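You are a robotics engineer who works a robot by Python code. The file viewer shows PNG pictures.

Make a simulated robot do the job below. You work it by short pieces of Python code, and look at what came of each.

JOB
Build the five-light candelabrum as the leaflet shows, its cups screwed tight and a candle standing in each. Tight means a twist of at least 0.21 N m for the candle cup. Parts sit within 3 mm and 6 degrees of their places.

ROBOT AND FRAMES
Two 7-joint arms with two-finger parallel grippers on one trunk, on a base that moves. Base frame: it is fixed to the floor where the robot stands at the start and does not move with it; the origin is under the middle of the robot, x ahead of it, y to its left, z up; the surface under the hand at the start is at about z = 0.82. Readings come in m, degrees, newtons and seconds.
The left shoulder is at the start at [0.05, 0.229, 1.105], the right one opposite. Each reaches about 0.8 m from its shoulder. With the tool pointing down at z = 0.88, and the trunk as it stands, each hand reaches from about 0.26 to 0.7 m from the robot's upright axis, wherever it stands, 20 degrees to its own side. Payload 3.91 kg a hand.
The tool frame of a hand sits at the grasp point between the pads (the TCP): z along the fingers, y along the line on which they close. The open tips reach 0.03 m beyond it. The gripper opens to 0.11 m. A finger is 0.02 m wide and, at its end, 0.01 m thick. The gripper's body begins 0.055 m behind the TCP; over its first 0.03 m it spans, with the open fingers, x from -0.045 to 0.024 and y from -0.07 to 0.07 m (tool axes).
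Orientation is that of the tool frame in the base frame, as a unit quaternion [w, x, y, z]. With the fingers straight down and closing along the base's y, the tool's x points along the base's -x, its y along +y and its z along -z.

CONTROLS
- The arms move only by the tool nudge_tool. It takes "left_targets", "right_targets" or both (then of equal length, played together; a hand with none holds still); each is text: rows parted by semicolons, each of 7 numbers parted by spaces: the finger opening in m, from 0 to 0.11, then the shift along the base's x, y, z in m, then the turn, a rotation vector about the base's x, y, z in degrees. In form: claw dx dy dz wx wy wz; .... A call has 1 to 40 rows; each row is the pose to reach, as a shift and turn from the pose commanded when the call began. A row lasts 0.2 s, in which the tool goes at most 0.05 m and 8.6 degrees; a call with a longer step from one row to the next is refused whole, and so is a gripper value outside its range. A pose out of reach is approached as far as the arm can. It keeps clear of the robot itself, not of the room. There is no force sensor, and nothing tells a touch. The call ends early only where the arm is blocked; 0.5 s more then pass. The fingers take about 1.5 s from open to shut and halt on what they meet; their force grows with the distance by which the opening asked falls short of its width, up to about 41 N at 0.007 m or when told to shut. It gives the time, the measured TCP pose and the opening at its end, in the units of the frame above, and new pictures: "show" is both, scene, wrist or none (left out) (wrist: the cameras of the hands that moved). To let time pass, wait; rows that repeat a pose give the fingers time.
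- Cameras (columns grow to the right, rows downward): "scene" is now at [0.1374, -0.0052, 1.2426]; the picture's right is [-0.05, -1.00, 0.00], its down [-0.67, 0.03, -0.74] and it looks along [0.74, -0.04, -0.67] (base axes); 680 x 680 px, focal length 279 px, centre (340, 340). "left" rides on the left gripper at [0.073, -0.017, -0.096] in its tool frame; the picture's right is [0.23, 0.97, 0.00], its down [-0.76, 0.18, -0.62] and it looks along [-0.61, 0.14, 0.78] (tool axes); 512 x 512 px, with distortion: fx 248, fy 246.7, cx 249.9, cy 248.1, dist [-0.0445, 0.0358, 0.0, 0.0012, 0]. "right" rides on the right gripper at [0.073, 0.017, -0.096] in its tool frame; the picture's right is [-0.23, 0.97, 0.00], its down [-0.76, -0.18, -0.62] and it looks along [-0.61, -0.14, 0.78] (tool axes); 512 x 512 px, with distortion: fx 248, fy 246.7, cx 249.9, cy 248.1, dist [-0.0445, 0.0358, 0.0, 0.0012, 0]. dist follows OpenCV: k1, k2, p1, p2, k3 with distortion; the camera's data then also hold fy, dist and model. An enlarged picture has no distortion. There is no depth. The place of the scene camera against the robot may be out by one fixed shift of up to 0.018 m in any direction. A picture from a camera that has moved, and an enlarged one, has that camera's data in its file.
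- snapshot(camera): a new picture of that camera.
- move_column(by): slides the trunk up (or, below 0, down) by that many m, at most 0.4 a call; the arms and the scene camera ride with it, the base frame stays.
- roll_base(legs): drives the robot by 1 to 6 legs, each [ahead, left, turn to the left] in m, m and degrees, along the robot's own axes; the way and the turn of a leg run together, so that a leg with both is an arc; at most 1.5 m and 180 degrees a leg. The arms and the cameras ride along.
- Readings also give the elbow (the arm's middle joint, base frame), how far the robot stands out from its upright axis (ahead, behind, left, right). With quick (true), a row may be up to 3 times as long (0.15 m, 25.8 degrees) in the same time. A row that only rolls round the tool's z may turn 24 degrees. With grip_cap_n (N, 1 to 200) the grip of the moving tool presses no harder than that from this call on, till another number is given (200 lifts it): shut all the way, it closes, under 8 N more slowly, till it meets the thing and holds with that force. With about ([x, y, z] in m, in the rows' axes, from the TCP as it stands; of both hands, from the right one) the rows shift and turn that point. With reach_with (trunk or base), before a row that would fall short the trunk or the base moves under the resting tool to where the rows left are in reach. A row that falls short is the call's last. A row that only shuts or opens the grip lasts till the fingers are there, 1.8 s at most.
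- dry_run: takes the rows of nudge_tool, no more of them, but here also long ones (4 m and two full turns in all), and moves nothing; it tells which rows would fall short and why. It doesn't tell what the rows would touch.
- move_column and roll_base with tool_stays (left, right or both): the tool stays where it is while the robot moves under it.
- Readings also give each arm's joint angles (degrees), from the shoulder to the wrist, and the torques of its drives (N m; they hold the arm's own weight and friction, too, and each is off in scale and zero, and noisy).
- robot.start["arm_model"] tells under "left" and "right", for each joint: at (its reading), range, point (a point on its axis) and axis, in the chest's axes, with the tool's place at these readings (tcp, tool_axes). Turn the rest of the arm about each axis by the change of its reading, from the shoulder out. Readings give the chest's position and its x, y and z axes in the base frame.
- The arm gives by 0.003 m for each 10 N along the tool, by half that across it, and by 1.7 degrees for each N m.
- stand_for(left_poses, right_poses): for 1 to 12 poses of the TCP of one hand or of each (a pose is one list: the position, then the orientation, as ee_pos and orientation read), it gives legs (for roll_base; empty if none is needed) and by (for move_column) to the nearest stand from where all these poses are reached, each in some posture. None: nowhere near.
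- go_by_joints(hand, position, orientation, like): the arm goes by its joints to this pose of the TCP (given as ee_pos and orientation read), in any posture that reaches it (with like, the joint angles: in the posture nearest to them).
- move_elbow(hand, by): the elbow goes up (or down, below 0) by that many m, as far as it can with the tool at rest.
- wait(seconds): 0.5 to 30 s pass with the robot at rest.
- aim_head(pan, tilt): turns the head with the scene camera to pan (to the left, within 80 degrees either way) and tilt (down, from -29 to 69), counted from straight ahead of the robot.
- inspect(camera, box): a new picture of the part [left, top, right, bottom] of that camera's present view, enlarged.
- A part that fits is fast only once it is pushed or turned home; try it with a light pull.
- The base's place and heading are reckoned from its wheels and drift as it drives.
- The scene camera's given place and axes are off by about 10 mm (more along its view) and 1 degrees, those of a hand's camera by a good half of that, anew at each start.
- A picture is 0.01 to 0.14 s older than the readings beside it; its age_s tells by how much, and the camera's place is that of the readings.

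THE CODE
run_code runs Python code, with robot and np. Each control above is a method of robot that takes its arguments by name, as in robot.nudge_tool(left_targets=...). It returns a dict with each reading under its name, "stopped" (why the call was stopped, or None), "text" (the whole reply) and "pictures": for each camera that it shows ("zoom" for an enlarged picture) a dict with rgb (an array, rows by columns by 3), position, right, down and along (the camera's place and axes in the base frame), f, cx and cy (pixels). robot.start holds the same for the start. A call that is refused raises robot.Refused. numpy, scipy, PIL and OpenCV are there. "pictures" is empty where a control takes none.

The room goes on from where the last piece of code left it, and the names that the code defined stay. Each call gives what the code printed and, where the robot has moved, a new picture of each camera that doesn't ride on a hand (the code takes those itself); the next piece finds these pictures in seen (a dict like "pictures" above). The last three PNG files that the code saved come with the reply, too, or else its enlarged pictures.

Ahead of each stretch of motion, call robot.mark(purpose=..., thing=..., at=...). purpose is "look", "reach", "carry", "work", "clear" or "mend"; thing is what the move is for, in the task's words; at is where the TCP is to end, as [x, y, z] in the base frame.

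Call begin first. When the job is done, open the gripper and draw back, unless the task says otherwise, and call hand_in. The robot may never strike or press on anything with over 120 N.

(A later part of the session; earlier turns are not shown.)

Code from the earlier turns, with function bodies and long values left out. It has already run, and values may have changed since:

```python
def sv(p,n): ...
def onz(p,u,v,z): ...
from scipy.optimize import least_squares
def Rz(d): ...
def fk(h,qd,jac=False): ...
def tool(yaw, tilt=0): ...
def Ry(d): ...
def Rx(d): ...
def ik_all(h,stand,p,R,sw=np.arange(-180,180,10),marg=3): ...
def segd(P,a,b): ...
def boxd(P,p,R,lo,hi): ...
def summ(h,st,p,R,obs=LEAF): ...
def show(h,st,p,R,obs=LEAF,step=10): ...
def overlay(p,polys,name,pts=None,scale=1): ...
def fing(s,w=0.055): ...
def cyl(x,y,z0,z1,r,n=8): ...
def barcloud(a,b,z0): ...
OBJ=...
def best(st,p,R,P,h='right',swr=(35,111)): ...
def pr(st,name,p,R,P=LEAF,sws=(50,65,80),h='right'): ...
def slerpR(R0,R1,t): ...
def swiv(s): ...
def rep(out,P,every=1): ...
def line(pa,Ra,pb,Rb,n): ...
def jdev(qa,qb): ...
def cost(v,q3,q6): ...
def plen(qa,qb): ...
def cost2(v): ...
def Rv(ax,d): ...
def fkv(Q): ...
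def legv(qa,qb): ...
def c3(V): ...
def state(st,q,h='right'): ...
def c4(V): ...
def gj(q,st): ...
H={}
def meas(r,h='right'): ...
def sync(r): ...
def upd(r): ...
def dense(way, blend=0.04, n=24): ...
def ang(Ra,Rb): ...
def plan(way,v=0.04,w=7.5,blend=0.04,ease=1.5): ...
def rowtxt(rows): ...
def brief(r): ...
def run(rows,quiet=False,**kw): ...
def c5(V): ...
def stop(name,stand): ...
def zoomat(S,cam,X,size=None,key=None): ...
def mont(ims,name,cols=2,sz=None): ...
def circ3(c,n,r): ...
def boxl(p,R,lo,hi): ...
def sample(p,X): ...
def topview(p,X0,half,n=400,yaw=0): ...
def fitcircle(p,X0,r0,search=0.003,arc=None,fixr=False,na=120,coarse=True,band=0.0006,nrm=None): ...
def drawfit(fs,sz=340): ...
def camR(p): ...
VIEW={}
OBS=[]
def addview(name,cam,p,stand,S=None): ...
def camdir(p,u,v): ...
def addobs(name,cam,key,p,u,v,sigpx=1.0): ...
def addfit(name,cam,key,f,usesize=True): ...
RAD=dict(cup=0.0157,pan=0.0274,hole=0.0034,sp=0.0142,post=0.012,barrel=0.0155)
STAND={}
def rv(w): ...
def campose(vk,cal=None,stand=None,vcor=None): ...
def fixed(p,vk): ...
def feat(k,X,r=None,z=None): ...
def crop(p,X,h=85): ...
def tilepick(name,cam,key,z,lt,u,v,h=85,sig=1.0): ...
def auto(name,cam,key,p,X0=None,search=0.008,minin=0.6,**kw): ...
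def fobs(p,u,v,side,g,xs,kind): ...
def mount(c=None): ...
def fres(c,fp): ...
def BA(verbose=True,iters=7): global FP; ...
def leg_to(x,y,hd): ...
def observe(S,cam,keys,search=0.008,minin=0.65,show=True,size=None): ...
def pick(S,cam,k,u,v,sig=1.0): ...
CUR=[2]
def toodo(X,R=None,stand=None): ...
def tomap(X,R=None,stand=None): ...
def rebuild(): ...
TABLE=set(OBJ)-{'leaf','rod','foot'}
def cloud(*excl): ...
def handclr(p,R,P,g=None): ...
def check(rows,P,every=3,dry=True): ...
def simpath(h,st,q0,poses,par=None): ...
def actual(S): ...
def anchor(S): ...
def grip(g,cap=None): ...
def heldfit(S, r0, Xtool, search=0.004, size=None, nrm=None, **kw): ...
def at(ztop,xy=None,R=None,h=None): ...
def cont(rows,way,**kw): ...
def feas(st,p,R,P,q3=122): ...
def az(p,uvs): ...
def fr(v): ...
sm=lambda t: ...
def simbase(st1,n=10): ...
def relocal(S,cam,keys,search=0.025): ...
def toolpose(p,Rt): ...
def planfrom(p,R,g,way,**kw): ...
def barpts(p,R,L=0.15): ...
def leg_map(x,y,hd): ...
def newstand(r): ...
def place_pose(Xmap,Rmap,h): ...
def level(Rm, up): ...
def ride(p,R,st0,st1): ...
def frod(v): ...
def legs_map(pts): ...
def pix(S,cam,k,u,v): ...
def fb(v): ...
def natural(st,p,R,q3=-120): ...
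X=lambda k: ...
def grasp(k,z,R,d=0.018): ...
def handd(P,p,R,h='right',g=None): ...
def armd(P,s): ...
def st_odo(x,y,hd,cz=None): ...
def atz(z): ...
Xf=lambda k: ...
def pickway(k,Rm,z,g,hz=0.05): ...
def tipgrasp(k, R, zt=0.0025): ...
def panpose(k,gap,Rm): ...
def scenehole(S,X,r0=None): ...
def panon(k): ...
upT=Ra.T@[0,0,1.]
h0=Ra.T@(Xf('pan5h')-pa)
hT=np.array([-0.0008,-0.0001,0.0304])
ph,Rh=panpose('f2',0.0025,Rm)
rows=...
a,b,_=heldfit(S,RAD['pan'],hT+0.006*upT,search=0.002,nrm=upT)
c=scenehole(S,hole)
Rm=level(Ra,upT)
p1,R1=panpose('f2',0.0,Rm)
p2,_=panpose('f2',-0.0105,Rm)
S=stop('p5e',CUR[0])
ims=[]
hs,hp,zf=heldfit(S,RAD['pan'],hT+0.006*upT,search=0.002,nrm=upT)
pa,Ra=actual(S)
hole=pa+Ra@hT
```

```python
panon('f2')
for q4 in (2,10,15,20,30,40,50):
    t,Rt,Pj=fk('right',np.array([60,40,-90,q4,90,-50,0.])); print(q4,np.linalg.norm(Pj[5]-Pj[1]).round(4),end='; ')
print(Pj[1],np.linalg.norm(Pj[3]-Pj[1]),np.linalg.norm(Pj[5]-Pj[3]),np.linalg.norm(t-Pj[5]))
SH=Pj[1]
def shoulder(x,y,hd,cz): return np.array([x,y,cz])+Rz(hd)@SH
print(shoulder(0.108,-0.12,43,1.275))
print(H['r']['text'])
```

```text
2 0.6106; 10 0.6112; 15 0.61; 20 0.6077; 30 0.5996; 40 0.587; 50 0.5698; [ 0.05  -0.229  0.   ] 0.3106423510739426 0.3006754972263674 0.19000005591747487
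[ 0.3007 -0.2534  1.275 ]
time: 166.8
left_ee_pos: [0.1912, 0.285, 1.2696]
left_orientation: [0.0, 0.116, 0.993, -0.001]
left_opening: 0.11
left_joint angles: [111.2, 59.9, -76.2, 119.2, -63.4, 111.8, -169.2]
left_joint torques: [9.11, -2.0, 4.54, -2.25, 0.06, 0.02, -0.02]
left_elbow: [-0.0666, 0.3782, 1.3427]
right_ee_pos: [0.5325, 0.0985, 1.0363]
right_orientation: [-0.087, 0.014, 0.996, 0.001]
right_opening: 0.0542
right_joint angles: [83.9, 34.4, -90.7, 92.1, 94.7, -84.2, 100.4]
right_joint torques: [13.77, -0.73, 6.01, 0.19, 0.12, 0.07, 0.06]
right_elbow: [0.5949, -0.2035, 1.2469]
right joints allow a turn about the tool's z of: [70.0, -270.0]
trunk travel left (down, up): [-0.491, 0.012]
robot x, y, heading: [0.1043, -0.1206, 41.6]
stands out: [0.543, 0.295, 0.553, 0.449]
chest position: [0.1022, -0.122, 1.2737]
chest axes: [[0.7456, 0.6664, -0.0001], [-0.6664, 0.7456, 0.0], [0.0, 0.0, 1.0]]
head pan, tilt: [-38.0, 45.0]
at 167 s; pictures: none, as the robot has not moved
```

```python
Pm=lambda *ex: np.vstack([v for k,v in OBJ.items() if k not in ex])
def simseq(st,q0,p0,R0,seq,verbose=True):
    q=q0; p,R=p0,R0; res=[]
    for name,pt,Rt,ex,zs in seq:
        rows=planfrom(p,R,0.06,[(np.r_[p[:2],max(zs,p[2]+0.03)],None,None,0.05),(np.r_[pt[:2],max(zs,pt[2]+0.03)],Rt,None,0.05),(pt,Rt)],v=0.045)
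        o=simpath('right',st,q,[(a,b) for a,b,g in rows]); P=Pm(*ex); A=[armd(P,s) for s in o]
        q=o[-1]['q']; p,R=pt,Rt; res.append((name,min(A),o[-1]['err'],q))
        if verbose: print('  %-6s'%name,q.round().astype(int).tolist(),'sw %d arm %.3f err %.3f'%(swiv(o[-1]),min(A),max(s['err'] for s in o)),'q4 max %d'%max(s['q'][3] for s in o))
    return res
def stud(k,dz): return Xf(k)+[0,0,dz]
def cupg(k): return np.r_[Xf(k)[:2],0.862]
for (yb,hd,cz) in [(-0.02,76,1.20),(0.03,76,1.20),(-0.02,76,1.275),(0.03,76,1.275)]:
    st=(0.11,yb,hd,cz); print(st,shoulder(*st))
    stc=(0.108,-0.12,43.1,1.274); pm,Rm_=tomap(H['p']+[0,0,0.1],H['R'])
    q=simpath('right',H['st'],H['q'],[(H['p']+[0,0,0.02*i],H['R']) for i in range(1,6)])[-1]['q']
    s=state(st,q)
    R3=tool(192,-10 if cz<1.25 else -20)
    seq=[('pan1',tipgrasp('pan1h',tool(200)),tool(200),(),1.09),('n2',stud('n2',0.022),tool(200),(),1.07),('pan2',tipgrasp('pan2h',tool(180)),tool(180),(),1.07),('f1',stud('f1',0.022),tool(180),(),1.03),
         ('pan3',tipgrasp('pan3h',R3),R3,(),1.0),('rod',stud('rod',0.022),R3,(),1.1),('cup2',cupg('cup2'),tool(180),(),1.08),('n2',stud('n2',0.035),tool(180),(),1.13),
         ('cup3',cupg('cup3'),tool(180),(),1.08),('f1',stud('f1',0.035),tool(180),(),1.05),('cup1',cupg('cup1'),tool(90),(),1.05),('rod',stud('rod',0.035),tool(180),(),1.12)]
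    simseq(st,q,s['p'],s['R'],seq)
```

```text
(0.11, -0.02, 76, 1.2) [ 0.3443 -0.0269  1.2   ]
  pan1   [80, 40, -103, 67, 90, -69, 84] sw 77 arm 0.041 err 0.000 q4 max 91
  n2     [104, 69, -102, 111, 95, -89, 98] sw 86 arm 0.051 err 0.000 q4 max 111
  pan2   [80, 54, -106, 53, 100, -67, 74] sw 70 arm 0.093 err 0.000 q4 max 110
  f1     [102, 92, -106, 103, 89, -86, 88] sw 87 arm 0.060 err 0.000 q4 max 103
  pan3   [73, 74, -110, 39, 112, -55, 26] sw 56 arm 0.059 err 0.000 q4 max 103
  rod    [107, 84, -96, 133, 89, -100, 112] sw 93 arm 0.059 err 0.000 q4 max 133
  cup2   [67, 81, -115, 30, 132, -65, 17] sw 44 arm 0.044 err 0.000 q4 max 132
  n2     [95, 69, -88, 111, 94, -95, 118] sw 92 arm 0.048 err 0.000 q4 max 110
  cup3   [103, 112, -126, 59, 98, -67, 23] sw 71 arm 0.032 err 0.000 q4 max 115
  f1     [78, 92, -80, 104, 90, -88, 88] sw 88 arm 0.035 err 0.000 q4 max 103
  cup1   [79, 125, -117, 121, 76, -56, 164] sw 64 arm 0.014 err 0.000 q4 max 128
  rod    [49, 82, -32, 128, 96, -107, 120] sw 102 arm 0.018 err 0.000 q4 max 130
(0.11, 0.03, 76, 1.2) [0.3443 0.0231 1.2   ]
  pan1   [80, 49, -105, 82, 87, -68, 90] sw 77 arm 0.049 err 0.000 q4 max 91
  n2     [104, 78, -101, 121, 94, -91, 99] sw 89 arm 0.058 err 0.000 q4 max 121
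  pan2   [81, 64, -108, 67, 97, -64, 78] sw 69 arm 0.097 err 0.000 q4 max 120
  f1     [101, 101, -104, 110, 87, -88, 85] sw 90 arm 0.052 err 0.000 q4 max 110
  pan3   [76, 81, -116, 46, 113, -52, 25] sw 53 arm 0.052 err 0.000 q4 max 110
  rod    [99, 94, -85, 141, 91, -102, 110] sw 95 arm 0.052 err 0.000 q4 max 141
  cup2   [65, 85, -117, 32, 137, -63, 11] sw 38 arm 0.051 err 0.000 q4 max 140
  n2     [73, 77, -64, 121, 92, -101, 119] sw 98 arm 0.065 err 0.000 q4 max 120
  cup3   [94, 113, -126, 55, 109, -63, 14] sw 61 arm 0.046 err 0.000 q4 max 122
  f1     [61, 102, -68, 110, 93, -82, 85] sw 81 arm 0.051 err 0.000 q4 max 110
  cup1   [75, 132, -118, 120, 78, -51, 156] sw 58 arm 0.009 err 0.000 q4 max 127
  rod    [44, 101, -32, 135, 104, -93, 115] sw 87 arm 0.015 err 0.000 q4 max 135
(0.11, -0.02, 76, 1.275) [ 0.3443 -0.0269  1.275 ]
  pan1   [71, 34, -102, 56, 89, -62, 80] sw 76 arm 0.052 err 0.000 q4 max 91
  n2     [93, 69, -102, 111, 87, -80, 98] sw 83 arm 0.062 err 0.000 q4 max 110
  pan2   [68, 46, -101, 38, 102, -61, 67] sw 68 arm 0.099 err 0.000 q4 max 111
  f1     [88, 89, -106, 101, 87, -72, 88] sw 78 arm 0.109 err 0.000 q4 max 101
  pan3   [60, 70, -110, 42, 109, -34, 36] sw 45 arm 0.103 err 0.000 q4 max 101
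  rod    [87, 82, -95, 138, 67, -95, 121] sw 87 arm 0.108 err 0.000 q4 max 138
  cup2   [42, 66, -101, 7, 145, -66, 7] sw -144 arm 0.068 err 0.011 q4 max 138
  n2     [-40, -23, -45, 2, 134, -61, -172] sw 108 arm -0.032 err 1.134 q4 max 7
  cup3   [112, 116, -125, 63, 90, -73, -172] sw 81 arm 0.039 err 0.751 q4 max 111
  f1     [81, 94, -93, 103, 88, -78, -172] sw 81 arm 0.077 err 0.073 q4 max 102
  cup1   [-5, 106, -71, 112, 70, -15, -168] sw 17 arm 0.052 err 0.017 q4 max 127
  rod    [-15, 116, 0, 129, -79, 62, -64] sw 60 arm 0.054 err 0.018 q4 max 134
(0.11, 0.03, 76, 1.275) [0.3443 0.0231 1.275 ]
  pan1   [71, 44, -104, 72, 84, -60, 88] sw 74 arm 0.060 err 0.000 q4 max 93
  n2     [92, 78, -102, 120, 85, -81, 99] sw 84 arm 0.069 err 0.000 q4 max 120
  pan2   [69, 57, -104, 56, 99, -57, 73] sw 65 arm 0.111 err 0.000 q4 max 120
  f1     [87, 98, -106, 107, 85, -72, 86] sw 78 arm 0.120 err 0.000 q4 max 107
  pan3   [61, 77, -117, 49, 113, -29, 34] sw 39 arm 0.128 err 0.000 q4 max 107
  rod    [80, 92, -90, 144, 65, -94, 120] sw 86 arm 0.131 err 0.017 q4 max 144
  cup2   [34, 68, -103, 6, 156, -66, 1] sw -156 arm 0.085 err 0.017 q4 max 144
  n2     [-56, -23, -58, 2, 124, -41, -172] sw 106 arm -0.042 err 1.092 q4 max 6
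  cup3   [140, -23, -108, 2, 72, -88, -172] sw -133 arm 0.071 err 1.156 q4 max 2
  f1     [145, -23, -102, 2, 79, -107, -172] sw -131 arm 0.256 err 1.147 q4 max 2
  cup1   [110, -23, -104, 2, 78, -101, -172] sw -112 arm 0.256 err 0.855 q4 max 2
  rod    [85, -23, -108, 2, 74, -83, -172] sw -105 arm 0.181 err 0.816 q4 max 2
at 167 s; pictures: none, as the robot has not moved
```

```python
pick(S,'right','f2',625,135,3); pick(S,'right','rod',394,135,4); BA(False); anchor(S)
print('robot map',tomap([*H['r']['robot x, y, heading'][:2],0]))
stL=st_odo(0.108,-0.02,76); Rm=tool(200,0); pm=tipgrasp('pan1h',Rm,0.002); po,Ro=toodo(np.r_[pm[:2],1.09],Rm)
pr_,Rr_=ride(po,Ro,stL,H['st']); print(pr_)
robot.mark(purpose='clear',thing='drip pan',at=[float(v) for v in H['p']+[0,0,0.04]])
r=grip(0.07,200)
rows=plan([(H['p']+[0,0,0.05],None,0.07,0.025),(pr_,Rr_)],v=0.04)
o=check(rows,cloud('pan_f2'),2,dry=False)
robot.mark(purpose='reach',thing='drip pan',at=[float(v) for v in toodo(pm)])
r=run(rows)
L=legs_map([(0.105,-0.07,59.5),(0.108,-0.02,76)]); print(L)
r=robot.roll_base(legs=L); print(r['stopped'],r['robot x, y, heading'],stL); k=newstand(r); print(k,H['p'],H['st'])
S=stop('L0',CUR[0]); sv(S['right'],'b.png')
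```

```text
anchor shift mm [-0.7 -0.  -0.2] deg 0.29
robot map [ 0.1117 -0.1182  0.    ]
[0.7148 0.0219 1.09  ]
t 167.3 p [0.5324 0.0986 1.0362] err mm [ 0.6 -0.3  0.2] deg 0.06 g 0.07 q [83.9, 34.4, -90.6, 92.1, 94.7, -84.2, 100.3] E [0.5949, -0.2035, 1.2469] tau [13.94, -0.21, 6.05, 0.16, 0.18, 0.05, 0.07] stop None
0 [0.532 0.099 1.048] [85, 34, -90, 92, 96, -85, 101] E [ 0.6  -0.2   1.25] sw 90 arm 0.115 hand 0.025 err 0.000
2 [0.57  0.083 1.087] [90, 38, -90, 91, 98, -89, 99] E [ 0.6  -0.22  1.27] sw 90 arm 0.135 hand 0.058 err 0.000
4 [0.639 0.054 1.088] [92, 43, -92, 85, 95, -90, 93] E [ 0.6  -0.24  1.28] sw 88 arm 0.141 hand 0.107 err 0.000
6 [0.704 0.026 1.09 ] [93, 45, -94, 77, 93, -89, 87] E [ 0.6  -0.26  1.28] sw 87 arm 0.145 hand 0.137 err 0.000
7 [0.715 0.022 1.09 ] [93, 45, -94, 75, 93, -89, 86] E [ 0.6  -0.26  1.29] sw 87 arm 0.146 hand 0.144 err 0.000
min arm 0.115 (row 0) hand 0.025 (row 0)
t 169.3 p [0.715  0.0201 1.0906] err mm [ 0.2 -1.8  0.6] deg 0.75 g 0.07 q [92.2, 45.4, -91.9, 75.4, 91.7, -89.8, 85.4] E [0.603, -0.2585, 1.2773] tau [14.48, -0.48, 6.04, -0.43, -0.03, -0.04, 0.06] stop None
[[0.03353161165395562, 0.035489582701104756, 16.393168520848235], [0.0475772039198517, 0.01621177114891137, 16.500000000000007]]
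None [0.1009, -0.0235, 73.1] (np.float64(0.10317170299060746), np.float64(-0.022342840307807324), np.float64(74.49316852084824), 1.2737)
9 [0.5526 0.4168 1.0888] (0.101, -0.0231, 73.05270700834743, 1.2706)
at 172 s; pictures: scene, b.png
```

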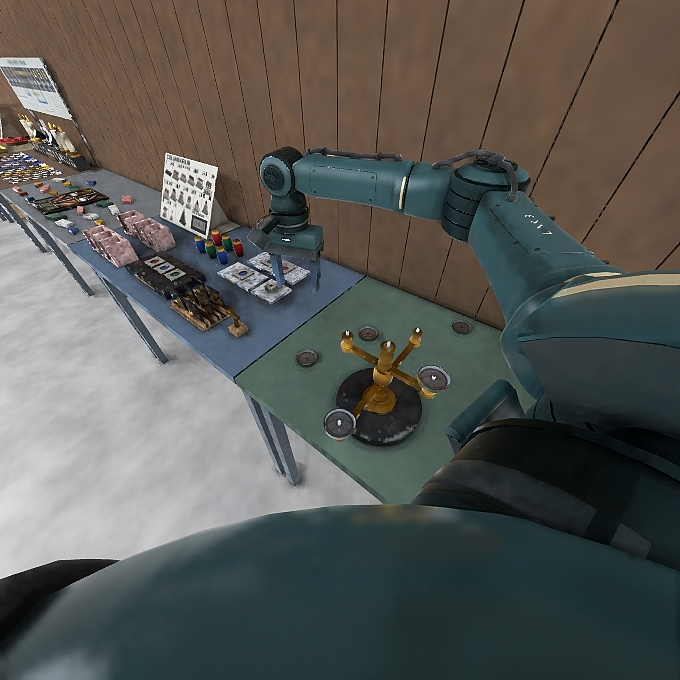

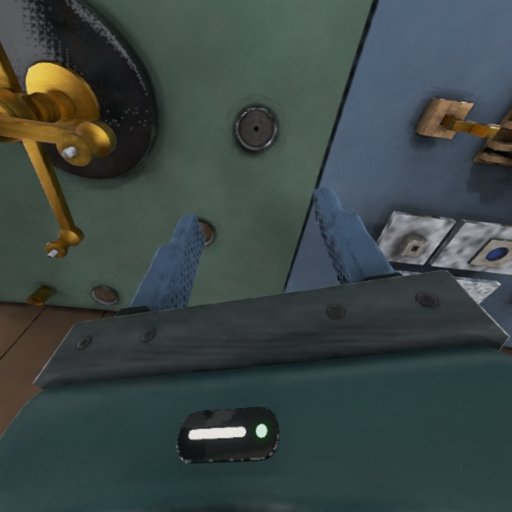

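```python
relocal(S,'right',['pan1','pan3','cup2'])
ims=[]
observe(S,'right',['pan1','pan3','cup2','n2','f1'],search=0.005)
observe(S,'scene',['n1','f1','n2','f2','rod','pan1','pan2','pan3'],search=0.005)
mont(ims,'a.png',5,250)
```

```text
pan1 [ 10.2 -11.3] 0.42 | pan3 [  3.1 -16.1] 0.38 | cup2 [ -2.8 -13.3] 0.47 | Traceback (most recent call last):
  File "code142", line 1, in <module>
    relocal(S,'right',['pan1','pan3','cup2'])
    ~~~~~~~^^^^^^^^^^^^^^^^^^^^^^^^^^^^^^^^^^
  File "code62", line 15, in relocal
    v=least_squares(r_,[0,0,0],loss='soft_l1',x_scale=0.001).x
      ~~~~~~~~~~~~~^^^^^^^^^^^^^^^^^^^^^^^^^^^^^^^^^^^^^^^^^
  File "code62", line 14, in r_
    def r_(v): return np.r_[((o+(A-o)@Rz(np.degrees(v[2]))[:2,:2].T+v[:2]-B)/0.001).ravel(),v[2]/0.02]
                                 ~^~
ValueError: operands could not be broadcast together with shapes (0,) (2,)
at 172 s; pictures: 670_zoom.png, 671_zoom.png, 672_zoom.png
```

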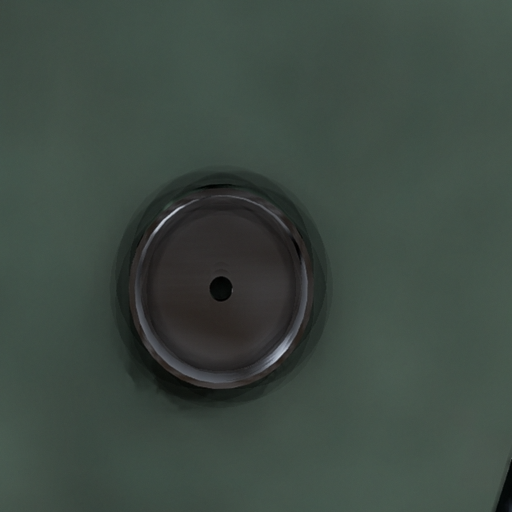

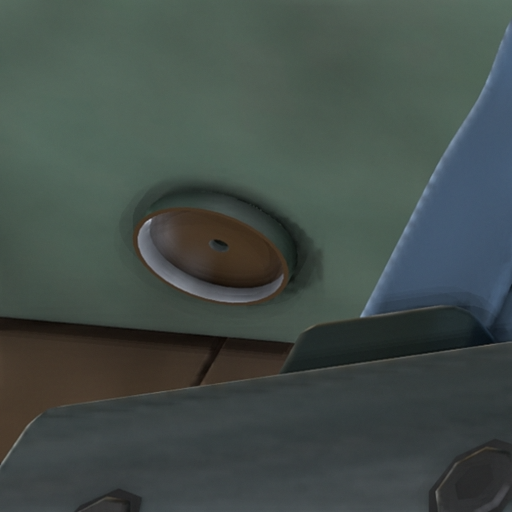

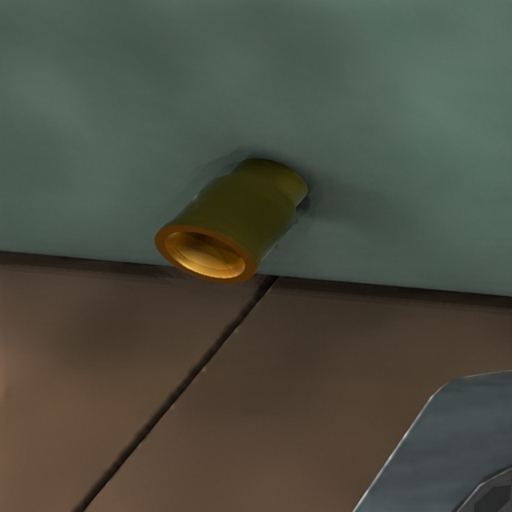

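```python
def coarse(S,cam,pts):
    vk=(S['name'],cam)
    if vk not in VIEW: addview(S['name'],cam,S[cam],S['stand'],S)
    full=fixed(S[cam],vk); A=np.array([onz(full,u,v,Xf(k)[2])[:2] for k,u,v in pts]); B=np.array([Xf(k)[:2] for k,u,v in pts])
    s0=STAND[S['stand']].copy(); o=np.array([0.55,0.1])
    def r_(v): return np.r_[((o+(A-o)@Rz(np.degrees(v[2]))[:2,:2].T+v[:2]-B)/0.001).ravel(),v[2]/0.02]
    v=least_squares(r_,[0,0,0],loss='soft_l1',x_scale=0.001).x
    STAND[S['stand']]=np.r_[Rz(np.degrees(v[2]))[:2,:2]@s0[:2]+v[:2],s0[2]+v[2]]
    print('drift',(v[:2]*1000).round(1),round(np.degrees(v[2]),2),'res',r_(v).round(1))
coarse(S,'right',[('pan1h',256,128),('n2',70,152),('f1',52,254)])
ims=[]
observe(S,'right',['pan1h','pan3h','cup2','n2','f1'],search=0.004)
observe(S,'scene',['n1','f1','n2','f2','rod','pan1h','pan2h','pan3h'],search=0.004)
mont(ims,'a.png',5,250)
```

```text
drift [0.5 5.3] 1.68 res [ 0.6 -5.1  0.4  0.2 -1.9  1.3  1.5]
pan1h [0.5355 0.4388 0.8224] r 0.0035 inl 0.95 
pan3h [0.9236 0.1524 0.8224] r 0.0030 inl 0.81 
cup2 [0.9242 0.0224 0.8554] r 0.0146 inl 0.57 REJ
pan1h [0.5365 0.4438 0.8224] r 0.0033 inl 0.55 REJ
pan2h [0.7245 0.3593 0.8224] r 0.0035 inl 1.00 
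pan3h [0.9256 0.1482 0.8224] r 0.0019 inl 0.77
at 172 s; pictures: a.png
```

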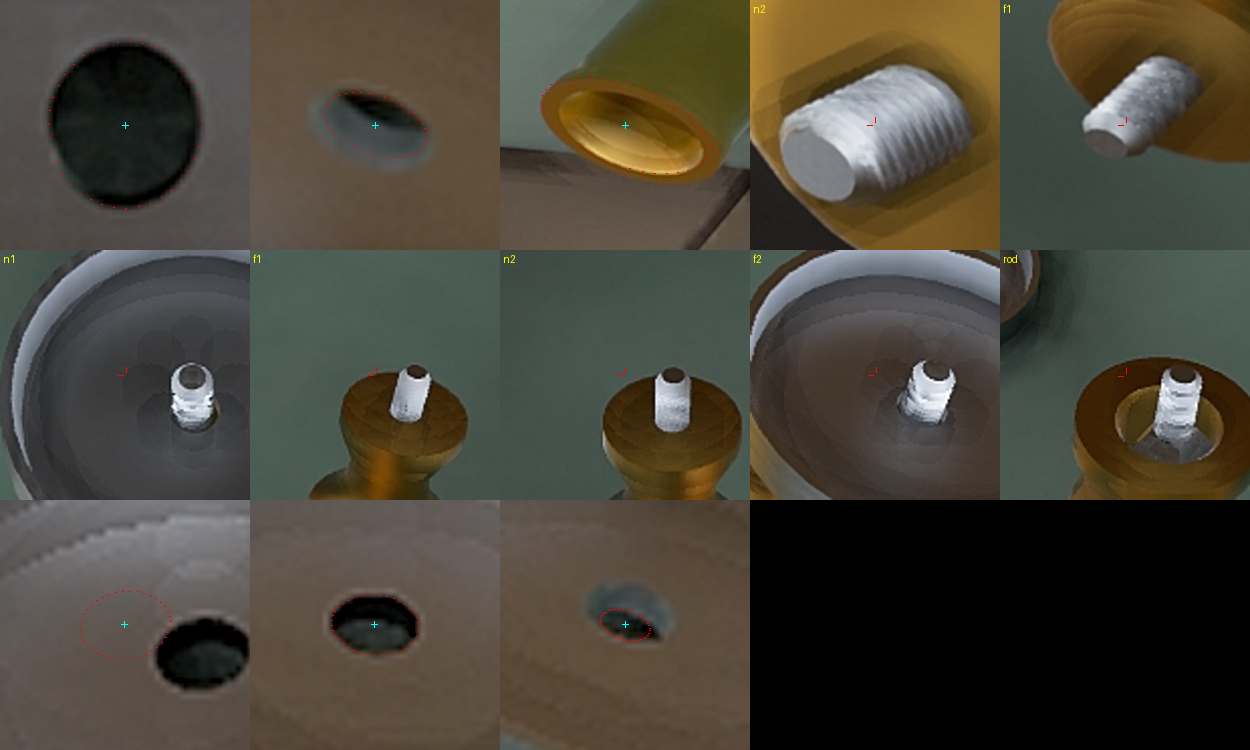

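```python
OBS[:]=[o for o in OBS if not(o['view'][0]=='L0' and o['key']=='pan3h')]
pick(S,'right','n2',818,167,2); pick(S,'right','f1',1105,143,2)
for k,u,v in [('n1',192,378),('f1',416,372),('n2',673,375),('f2',936,372),('rod',1182,375)]: pick(S,'scene',k,u,v)
BA(); ims=[]
observe(S,'right',['pan1h','cup2'],search=0.002)
observe(S,'scene',['pan1h','pan2h'],search=0.002); BA(); anchor(S)
print('robot map',tomap([*H['r']['robot x, y, heading'][:2],0]),H['st'][2]+np.degrees(STAND[CUR[0]][2]))
for k in ['pan1h','pan2h','pan3h','n2','f1','rod']: print(k,Xf(k))
mont(ims,'a.png',5,250)
```

```text
chi2 185 n 252 fp [ 0.0006  0.0098  0.029  -0.0017] fchi 8.0
right [-1.1  2.2 -6.4] [ 0.72 -0.8  -0.53] +- [0.2 0.3 0.5] [0.03 0.03 0.03]
scene [  9.6   3.4 -12.5] [-0.3  -0.06 -0.02] +- [0.6 0.6 0.6] [0.04 0.04 0.04]
stand {8: [1.46, 14.11, 1.51], 9: [-3.33, 24.6, 2.74]} view [(('L0', 'right'), [0.27, -0.32, 0.29, -0.04, -0.04, 0.01]), (('L0', 'scene'), [-0.53, 0.68, -0.03, 0.02, 0.04, 0.05])]
z {'cand': (0.9727, 0.0009), 'cup': (0.8553, 0.0005), 'hole': (0.8223, 0.0006), 'pan': (0.8283, 0.0006), 'plate': (0.8221, 0.0007), 'stud': (0.8703, 0.0006)} r {'barrel': 0.01606, 'cup': 0.01596, 'disc': 0.09914, 'hole': 0.00351, 'pan': 0.02796, 'sp': 0.01447}
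worst [(('s1', 'right'), 'leafTR', 2.2, 5.9), (('s1', 'right'), 'cand3', 1.8, 2.5), (('s1', 'right'), 'cand2', 1.8, 2.5), (('R0', 'scene'), 'cand5', 1.2, 1.8)]
pan1h [0.5337 0.4436 0.8223] r 0.0035 inl 1.00 
cup2 [0.9226 0.0234 0.8554] r 0.0159 inl 0.93 
pan1h [0.5341 0.4439 0.8223] r 0.0035 inl 1.00 
pan2h [0.7199 0.3646 0.8223] r 0.0035 inl 1.00 
chi2 187 n 254 fp [ 0.0006  0.0098  0.029  -0.0016] fchi 8.1
right [-1.   2.2 -6.5] [ 0.72 -0.8  -0.53] +- [0.2 0.3 0.5] [0.03 0.03 0.03]
scene [  9.6   3.3 -12.5] [-0.3  -0.06 -0.02] +- [0.6 0.6 0.6] [0.04 0.04 0.04]
stand {8: [1.43, 14.09, 1.51], 9: [-3.56, 24.77, 2.74]} view [(('L0', 'right'), [0.23, -0.26, 0.44, -0.07, -0.06, -0.01]), (('L0', 'scene'), [-0.46, 0.57, 0.04, 0.0, 0.03, 0.06])]
z {'cand': (0.9727, 0.0009), 'cup': (0.8553, 0.0005), 'hole': (0.8224, 0.0006), 'pan': (0.8283, 0.0006), 'plate': (0.8221, 0.0007), 'stud': (0.8703, 0.0006)} r {'barrel': 0.01606, 'cup': 0.01596, 'disc': 0.09914, 'hole': 0.00351, 'pan': 0.02796, 'sp': 0.01447}
worst [(('s1', 'right'), 'leafTR', 2.2, 5.9), (('s1', 'right'), 'cand3', 1.8, 2.5), (('s1', 'right'), 'cand2', 1.8, 2.5), (('R0', 'scene'), 'cand5', 1.3, 1.8)]
anchor shift mm [-0.3  0.1  0.4] deg 0.11
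robot map [ 0.1037 -0.02    0.    ] 75.78793896054829
pan1h [0.5337 0.4435 0.8224]
pan2h [0.7198 0.3645 0.8223]
pan3h [0.9214 0.1525 0.8223]
n2 [0.5283 0.3025 1.0135]
f1 [0.6787 0.208  0.9652]
rod [0.5287 0.2079 1.0411]
at 172 s; pictures: a.png
```

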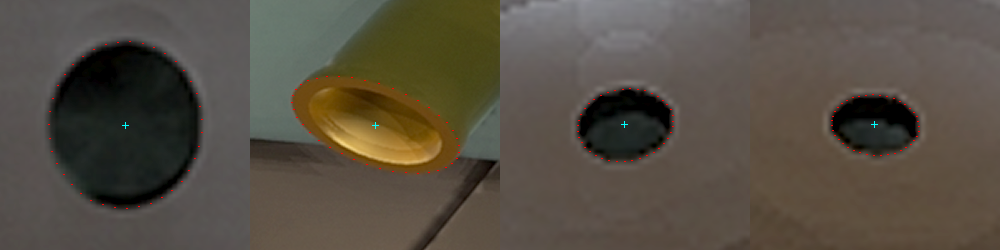

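```python
def tipgrasp(k,R,zt=0.0025):   # map frame: middle of the finger tips zt above the table, on the part's axis at mid wall
    zb=Xf(k)[2]-0.0025; c=np.r_[Xf(k)[:2],zb+0.0055]; z=R[:,2]; d=0.030-(0.0055-zt)/(-z[2]); return c-d*z
Rm=tool(200,0); p,R=toodo(tipgrasp('pan1h',Rm,0.0022),Rm); print(p)
rows=plan([(p+[0,0,0.022],R,0.07)],v=0.045,ease=2)
o=check(cont(rows,[(p,)]),cloud('pan1'),2,dry=False)
r=run(rows)
S=stop('p1a',CUR[0]); sv(S['right'],'b.png'); ims=[]
observe(S,'right',['pan1h','disc'],search=0.004); BA(False); pa,Ra=actual(S); print((toodo(pa)-H['p'])*1000)
mont(ims,'a.png',5,250)
```

```text
[0.5525 0.419  0.8521]
0 [0.552 0.417 1.079] [91, 45, -93, 75, 91, -88, 85] E [0.6  0.12 1.28] sw 88 arm 0.193 hand 0.091 err 0.000
2 [0.552 0.418 1.003] [85, 44, -96, 73, 89, -80, 85] E [0.6  0.12 1.25] sw 84 arm 0.153 hand 0.071 err 0.000
4 [0.552 0.419 0.916] [76, 40, -98, 65, 87, -71, 82] E [0.58 0.14 1.21] sw 81 arm 0.095 hand 0.062 err 0.000
6 [0.552 0.419 0.874] [72, 37, -98, 59, 87, -66, 80] E [0.57 0.14 1.19] sw 80 arm 0.064 hand 0.062 err 0.000
8 [0.552 0.419 0.852] [69, 35, -98, 55, 87, -64, 79] E [0.56 0.15 1.17] sw 79 arm 0.047 hand 0.063 err 0.000
min arm 0.047 (row 8) hand 0.062 (row 4)
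t 173.5 p [0.5485 0.42   0.8743] err mm [-4.   1.   0.2] deg 0.12 g 0.07 q [70.4, 36.7, -95.6, 59.7, 84.9, -67.1, 80.5] E [0.568, 0.1423, 1.1803] tau [14.98, 2.04, 4.54, 0.47, -0.14, 0.1, 0.1] stop None
pan1h [0.532  0.4453 0.8224] r 0.0036 inl 0.97 
disc out
[-2.2162  0.1034  0.5518]
at 173 s; pictures: scene, b.png, a.png
```

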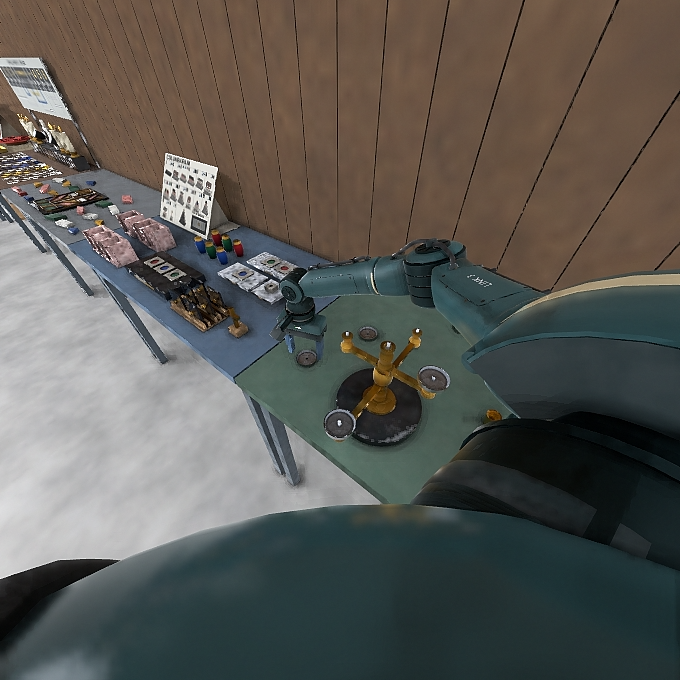

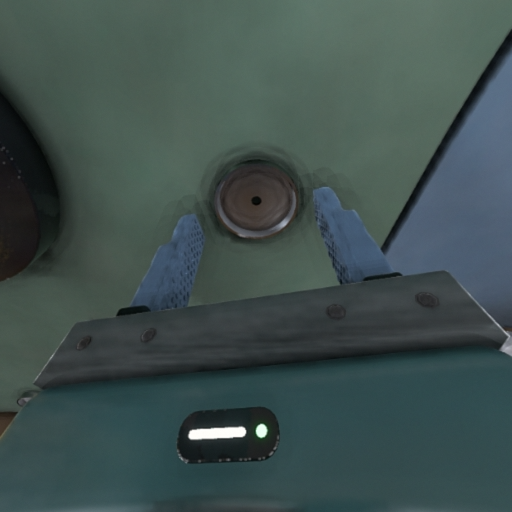

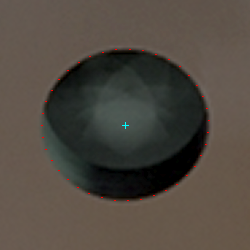

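```python
def pickpan(k,Rm,name,zt=0.0022):
    global S,hT,upT,ims
    anchor(S); p,R=toodo(tipgrasp(k+'h',Rm,zt),Rm)
    run(plan([(p,R)],v=0.015,ease=1.2))
    S=stop(name+'b',CUR[0]); ims=[]; observe(S,'right',[k+'h'],search=0.003); BA(False); anchor(S)
    p,R=toodo(tipgrasp(k+'h',Rm,zt),Rm); e=p-H['p']; print('left',e*1000)
    rows=[(H['p'],H['R'],0.0)]
    if abs(e[2])>0.0012 or np.linalg.norm(e[:2])>0.003: p=H['p']+0.8*e; rows=[(p,H['R'],0.065),(p,H['R'],0.0)]
    run(rows,grip_cap_n=15)
    S=stop(name+'c',CUR[0]); addview(S['name'],'right',S['right'],S['stand'],S); pa,Ra=actual(S)
    upT=Ra.T@[0,0,1.]; h0=Ra.T@(Xf(k+'h')-pa); h0[1]=0; print(h0)
    hs,hp,zf=heldfit(S,RAD['hole'],h0,search=0.003,nrm=upT); hT=hp
    a,b,_=heldfit(S,RAD['pan'],h0+0.006*upT,search=0.002,nrm=upT); print(a-0.006*upT)
    OBJ.pop(k,None); TABLE.discard(k)
pickpan('pan1',Rm,'p1'); mont(ims,'a.png',5,250)
```

```text
anchor shift mm [-2.2  0.1  0.6] deg 0.11
t 174.4 p [0.552  0.4197 0.85  ] err mm [ 0.1 -0.2 -1.9] deg 0.12 g 0.07 q [67.8, 34.7, -95.2, 55.1, 84.8, -65.0, 78.2] E [0.5596, 0.1474, 1.1686] tau [14.69, 1.58, 4.47, 0.3, -0.08, 0.1, 0.08] stop None
pan1h [0.5324 0.4446 0.8222] r 0.0036 inl 1.00 
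anchor shift mm [ 0.9 -0.8 -1.3] deg 0.14
left [-1.2573  1.0984  1.2831]
t 176.2 p [0.5522 0.4212 0.8524] err mm [0.4 1.3 0.8] deg 0.14 g 0.054 q [68.0, 34.4, -95.1, 55.0, 84.8, -65.2, 78.3] E [0.5606, 0.1481, 1.1707] tau [14.82, 1.83, 4.37, 0.23, 0.01, 0.02, 0.06] stop None
[0.0004 0.     0.0302]
held: on plane [ 0.0004 -0.0002  0.0302] by size [ 0.0013 -0.      0.0287] r 0.00356 inl 0.98
held: on plane [ 0.0013 -0.0005  0.0242] by size [-0.001  -0.0011  0.0281] r 0.02714 inl 0.43
[-0.001  -0.0011  0.0341]
at 176 s; pictures: scene, a.png
```

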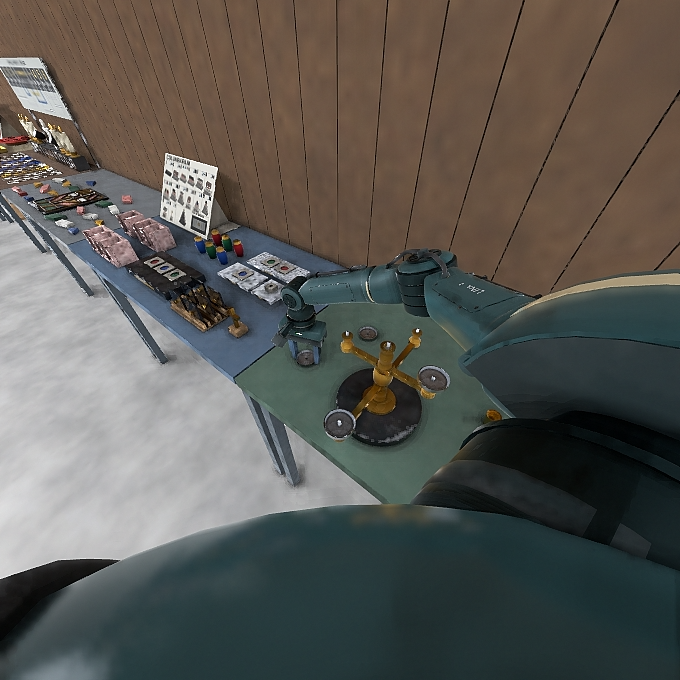

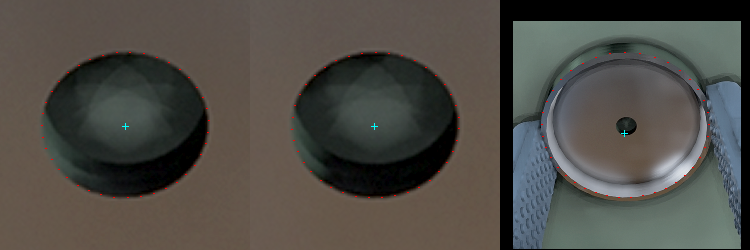

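```python
def hoverlook(k,name,keysR,keysS):
    global S,ims
    S=stop(name,CUR[0]); sv(S['right'],'b.png'); ims=[]
    heldfit(S,RAD['hole'],hT,search=0.002,nrm=upT)
    observe(S,'right',keysR,search=0.003)
    observe(S,'scene',keysS)
    mont(ims,'a.png',5,250)
    pa,Ra=actual(S); print('hand est',(pa+Ra@hT-Xf(k))*1000)
Rm=level(tool(200,0),upT); ph,Rh=panpose('n2',0.0025,Rm)
rows=plan([(np.r_[H['p'][:2]+[0,-0.015],1.085],None,None,0.09),(ph+[0,0,0.032],Rh,None,0.025),(ph,Rh)],v=0.04,ease=2.5)
o=check(rows,cloud(),2,dry=False)
robot.mark(purpose='carry',thing='drip pan',at=[float(v) for v in ph-[0,0,0.014]])
r=run(rows)
hoverlook('n2','p1d',['n2','rod','f2','pan2h'],['n1','f1','n2','f2','rod'])
```

```text
0 [0.552 0.419 0.859] [69, 35, -95, 57, 85, -66, 79] E [0.56 0.15 1.17] sw 82 arm 0.051 hand 0.062 err 0.000
2 [0.552 0.416 0.916] [74, 41, -95, 66, 85, -72, 83] E [0.58 0.13 1.2 ] sw 83 arm 0.092 hand 0.058 err 0.000
4 [0.552 0.411 0.992] [82, 45, -93, 75, 87, -80, 86] E [0.6  0.12 1.24] sw 86 arm 0.142 hand 0.069 err 0.000
6 [0.55  0.389 1.064] [89, 51, -91, 84, 89, -88, 89] E [0.61 0.1  1.27] sw 89 arm 0.184 hand 0.088 err 0.000
8 [0.544 0.319 1.082] [91, 63, -91, 102, 91, -90, 95] E [0.64 0.03 1.27] sw 89 arm 0.166 hand 0.047 err 0.000
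10 [0.54  0.28  1.057] [89, 70, -93, 110, 88, -86, 97] E [ 0.64 -0.    1.27] sw 87 arm 0.151 hand 0.013 err 0.000
11 [0.54  0.28  1.049] [89, 69, -94, 110, 88, -85, 97] E [ 0.64 -0.    1.27] sw 87 arm 0.150 hand 0.006 err 0.000
min arm 0.051 (row 0) hand 0.006 (row 11)
t 179.0 p [0.5403 0.281  1.0514] err mm [0.4 1.4 2.2] deg 0.10 g 0.0536 q [88.6, 69.1, -93.7, 109.9, 87.8, -85.3, 96.7] E [0.6403, 0.0007, 1.2663] tau [9.37, 0.49, 5.94, 0.19, 0.02, 0.06, 0.07] stop None
held: on plane [ 0.0004 -0.0002  0.0302] by size [0.0021 0.0002 0.0272] r 0.00360 inl 0.93
f2 out
pan2h [0.7198 0.3653 0.8222] r 0.0035 inl 1.00 
hand est [-0.8639  2.3387  7.374 ]
at 179 s; pictures: scene, b.png, a.png
```

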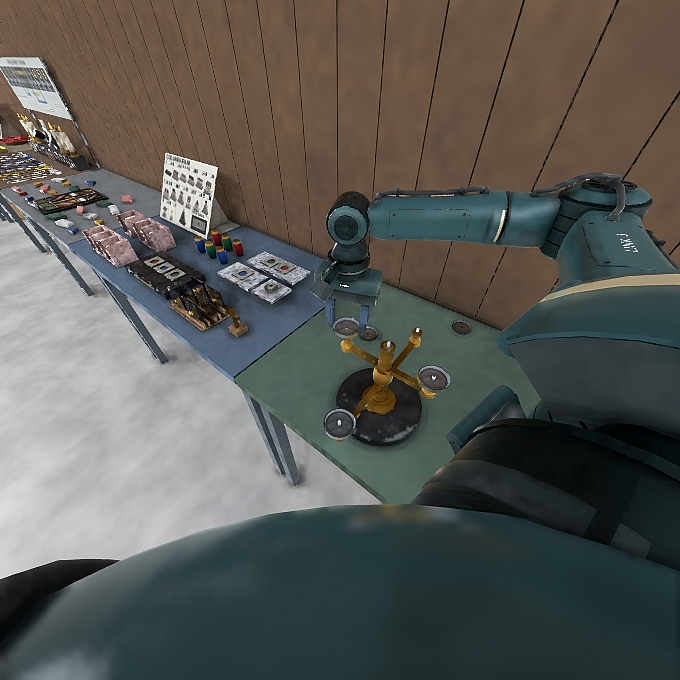

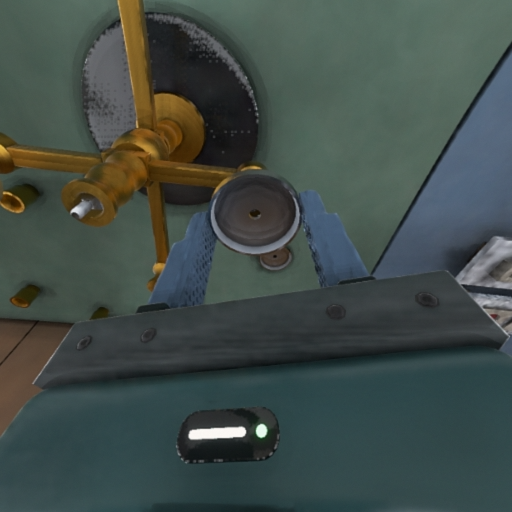

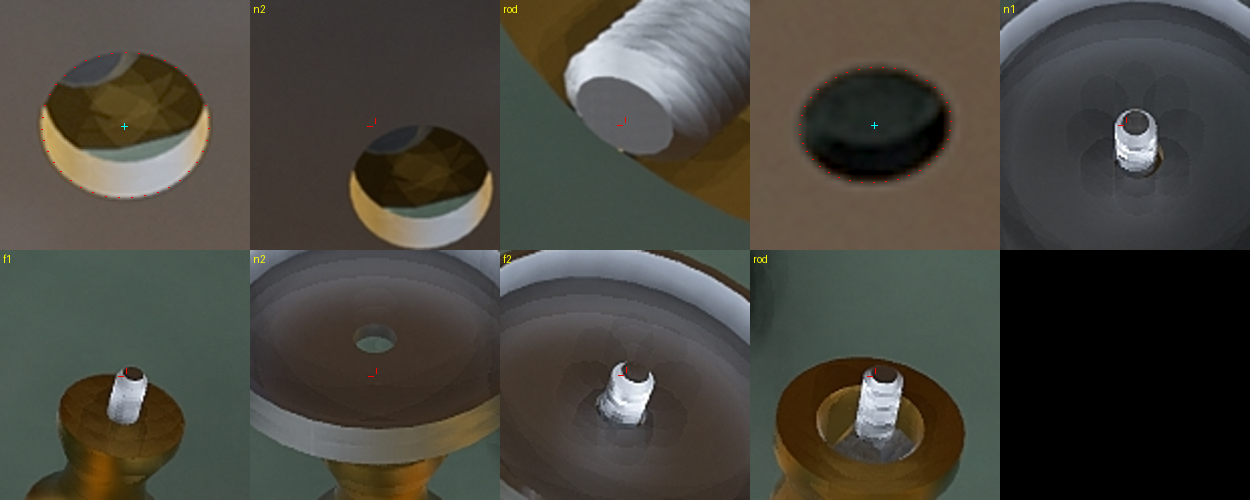

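```python
pick(S,'right','n2',382,117,5); pick(S,'right','rod',625,115,3)
for k,u,v in [('n1',1135,123),('f1',133,373),('f2',636,373),('rod',884,374)]: pick(S,'scene',k,u,v)
def setpan(k,name,keysR):
    global S,ims
    BA(False); pa,Ra=actual(S); hole=pa+Ra@hT; print('hand est',(hole-Xf(k))*1000)
    c=scenehole(S,hole); print((c-Xf(k))*1000)
    anchor(S); Rm=level(Ra,upT)
    p1,R1=panpose(k,0.0005,Rm); p2,_=panpose(k,-0.0105,Rm)
    r=run(plan([(p1,R1,None,0.001),(p2,R1)],v=0.003,ease=1))
    S=stop(name,CUR[0]); ims=[]
    hs,hp,zf=heldfit(S,RAD['pan'],hT+0.006*upT,search=0.002,nrm=upT); sv(zf,'b.png')
    observe(S,'right',keysR,search=0.004); pa,Ra=actual(S); hole=pa+Ra@hT; print('hand est',(hole-Xf(k))*1000)
    mont(ims,'a.png',5,250)
setpan('n2','p1e',['n2','rod','pan2h'])
```

```text
hand est [-0.5115  2.0534  7.351 ]
scene: r 0.00360 inl 0.96 [0.5281 0.3044 1.0208]
[-0.297   1.8208  7.351 ]
anchor shift mm [-0.4  2.1  1.8] deg 0.06
t 180.6 p [0.5401 0.2795 1.036 ] err mm [ 0.2 -0.1 -0.1] deg 0.08 g 0.0536 q [86.7, 69.4, -94.4, 109.8, 86.5, -83.3, 96.5] E [0.6426, -0.0036, 1.2593] tau [9.52, -0.02, 5.82, -0.02, -0.04, 0.07, 0.11] stop None
held: on plane [ 0.0011 -0.0013  0.0242] by size [-0.0005 -0.0016  0.0268] r 0.02740 inl 0.37
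pan2h [0.7177 0.3651 0.8221] r 0.0035 inl 1.00 
hand est [ 0.3691  0.3273 -8.2972]
at 181 s; pictures: scene, b.png, a.png
```

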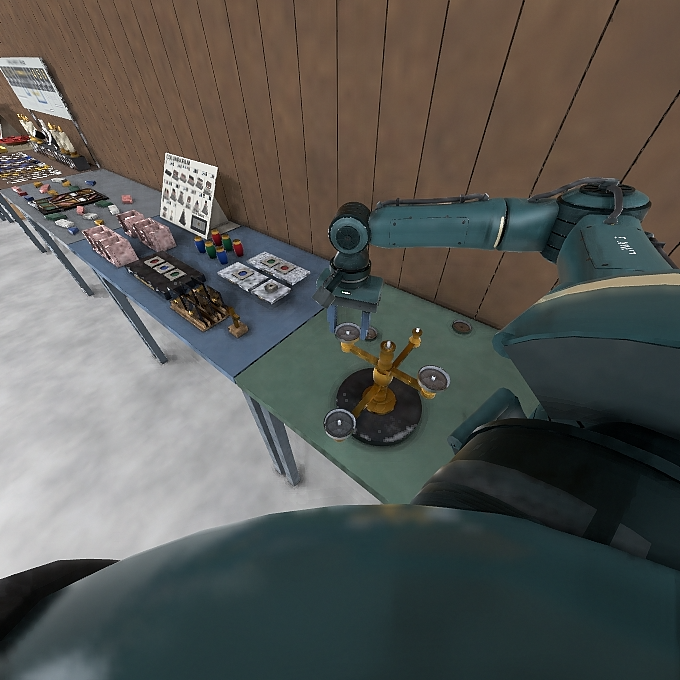

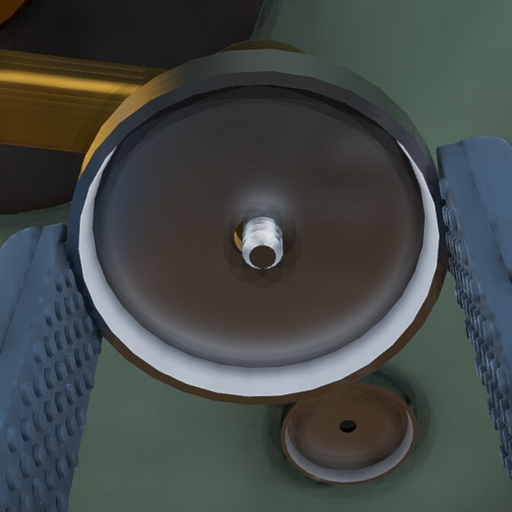

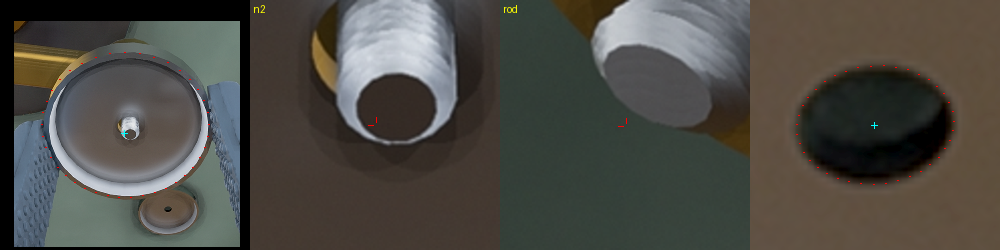

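```python
pick(S,'right','n2',396,107,3); pick(S,'right','rod',658,85,4); BA(False); anchor(S); print((actual(S)[0]+actual(S)[1]@hT-Xf('n2'))*1000)
panon('n2')
Rm=tool(200,0); p,R=toodo(tipgrasp('pan2h',Rm,0.0022),Rm)
H0g=H['g']; H['g']=0.07
rows=plan([(H['p']+[0,0,0.04],None,0.07,0.02),(np.r_[p[:2]-[0.03,0.005],1.04],R,None,0.09),(p+[0,0,0.022],R)],v=0.045,ease=2)
o=check(cont(rows,[(p,)]),cloud('pan2','pan_n2'),2,dry=True); H['g']=H0g
ph,Rh=toodo(stud('rod',0.022),Rm)
r2=planfrom(p,R,0.055,[(p+[-0.02,-0.01,0.26],None,None,0.1),(ph+[0,0,0.045],Rh,None,0.02),(ph,Rh)])
rep(simpath('right',H['st'],o[-1]['q'],[(a,b) for a,b,g in r2]),cloud('pan2'),3)
```

```text
anchor shift mm [ 1.1 -0.2  0. ] deg 0.10
[ 1.2146 -0.385  -7.4482]
0 [0.541 0.279 1.047] [88, 70, -94, 110, 87, -85, 96] E [ 0.64 -0.    1.27] sw 87 arm 0.149 hand 0.025 err 0.000
2 [0.595 0.295 1.064] [90, 70, -93, 99, 90, -87, 86] E [ 0.64 -0.    1.27] sw 87 arm 0.153 hand 0.054 err 0.000
4 [0.675 0.319 1.035] [87, 65, -94, 79, 90, -83, 69] E [0.64 0.02 1.26] sw 85 arm 0.156 hand 0.094 err 0.000
6 [0.718 0.33  0.961] [79, 58, -96, 61, 92, -74, 58] E [0.63 0.06 1.23] sw 79 arm 0.153 hand 0.088 err 0.000
8 [0.732 0.332 0.885] [70, 50, -96, 45, 96, -66, 50] E [0.61 0.09 1.19] sw 74 arm 0.114 hand 0.086 err 0.000
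10 [0.734 0.333 0.863] [67, 47, -95, 39, 97, -64, 47] E [0.6  0.1  1.18] sw 74 arm 0.098 hand 0.087 err 0.000
11 [0.734 0.332 0.852] [66, 45, -95, 36, 98, -63, 45] E [0.59 0.1  1.17] sw 73 arm 0.090 hand 0.086 err 0.000
min arm 0.090 (row 11) hand 0.025 (row 0)
every row is in reach
0 [0.733 0.332 0.865] [67, 47, -95, 40, 97, -64, 47] E [0.6  0.1  1.18] sw 74 arm 0.100 hand 0.075 err 0.000
3 [0.724 0.328 0.978] [81, 59, -96, 61, 92, -76, 58] E [0.63 0.05 1.24] sw 80 arm 0.155 hand 0.087 err 0.000
6 [0.695 0.308 1.087] [93, 67, -93, 77, 91, -90, 66] E [0.64 0.01 1.28] sw 88 arm 0.162 hand 0.129 err 0.000
9 [0.606 0.24  1.109] [97, 80, -93, 108, 93, -94, 84] E [ 0.64 -0.06  1.28] sw 91 arm 0.145 hand 0.077 err 0.000
12 [0.535 0.185 1.076] [95, 87, -96, 128, 89, -89, 97] E [ 0.64 -0.1   1.27] sw 89 arm 0.134 hand 0.003 err 0.000
13 [0.535 0.185 1.063] [94, 87, -98, 128, 88, -87, 97] E [ 0.64 -0.1   1.27] sw 88 arm 0.134 hand 0.000 err 0.000
at 181 s; pictures: scene
```

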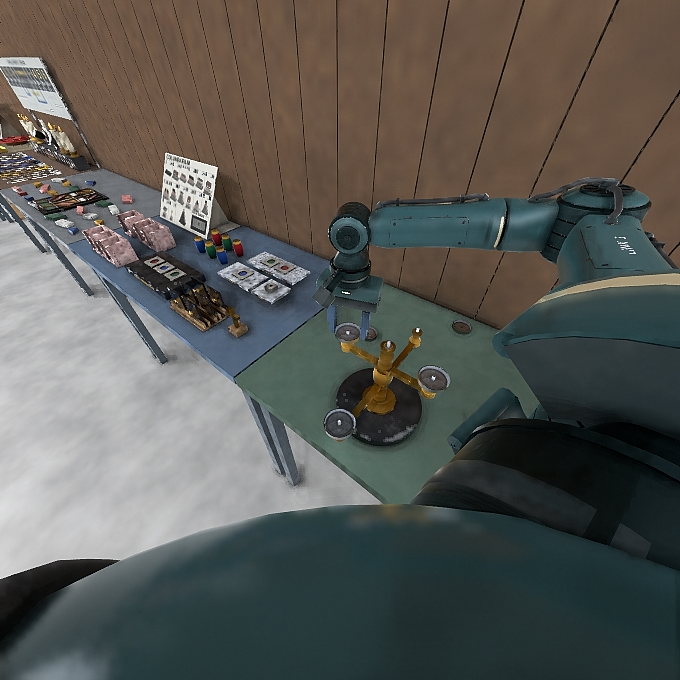

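```python
robot.mark(purpose='clear',thing='drip pan',at=[float(v) for v in H['p']+[0,0,0.04]])
r=grip(0.07,200)
robot.mark(purpose='reach',thing='drip pan',at=[float(v) for v in p])
r=run(rows)
S=stop('p2a',CUR[0]); sv(S['right'],'b.png'); ims=[]
observe(S,'right',['pan2h'],search=0.004); BA(False); pa,Ra=actual(S); print((toodo(pa)-H['p'])*1000)
im0=ims[0]
assert np.linalg.norm(toodo(pa)-H['p'])<0.005 and any(o['view']==('p2a','right') for o in OBS)
pickpan('pan2',Rm,'p2'); mont([im0]+ims,'a.png',5,250)
```

```text
t 181.4 p [0.5401 0.2796 1.0361] err mm [-0.8  0.2 -0.1] deg 0.09 g 0.0697 q [86.7, 69.3, -94.4, 109.7, 86.5, -83.3, 96.5] E [0.6426, -0.0036, 1.2593] tau [9.33, 0.25, 5.58, 0.11, 0.0, 0.03, 0.03] stop None
t 183.9 p [0.7324 0.3329 0.8721] err mm [-1.2  0.4 -1.7] deg 0.56 g 0.0697 q [67.8, 48.3, -94.0, 41.9, 95.9, -65.2, 48.2] E [0.6061, 0.0902, 1.1858] tau [13.52, 4.15, 3.27, -0.4, -0.11, 0.13, 0.11] stop None
pan2h [0.7194 0.3666 0.8221] r 0.0036 inl 1.00 
[-1.153  -0.3676 -1.3266]
anchor shift mm [-1.2 -0.4 -1.3] deg 0.46
t 184.8 p [0.7335 0.3343 0.8516] err mm [-0.1  1.3 -0.2] deg 0.32 g 0.0697 q [65.1, 44.5, -92.8, 34.8, 96.9, -63.8, 45.0] E [0.5899, 0.1029, 1.1726] tau [12.96, 3.9, 2.99, -0.95, 0.0, -0.02, 0.05] stop None
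pan2h [0.7189 0.3654 0.8221] r 0.0036 inl 1.00 
anchor shift mm [0.5 1.1 0.2] deg 0.24
left [-0.6561 -0.9133 -0.2202]
t 186.7 p [0.7334 0.3343 0.8521] err mm [-0.7  0.3  0.1] deg 0.43 g 0.054 q [65.2, 44.5, -92.9, 35.1, 96.5, -63.9, 45.6] E [0.5899, 0.1029, 1.1726] tau [13.23, 3.52, 3.19, -1.2, -0.04, 0.0, 0.01] stop None
[0.0002 0.     0.0296]
held: on plane [ 0.0011 -0.0002  0.0296] by size [0.0022 0.     0.0277] r 0.00357 inl 1.00
held: on plane [ 0.0011 -0.0002  0.0236] by size [ 0.0012 -0.0002  0.0234] r 0.02801 inl 0.88
[ 0.0012 -0.0002  0.0294]
at 187 s; pictures: scene, b.png, a.png
```

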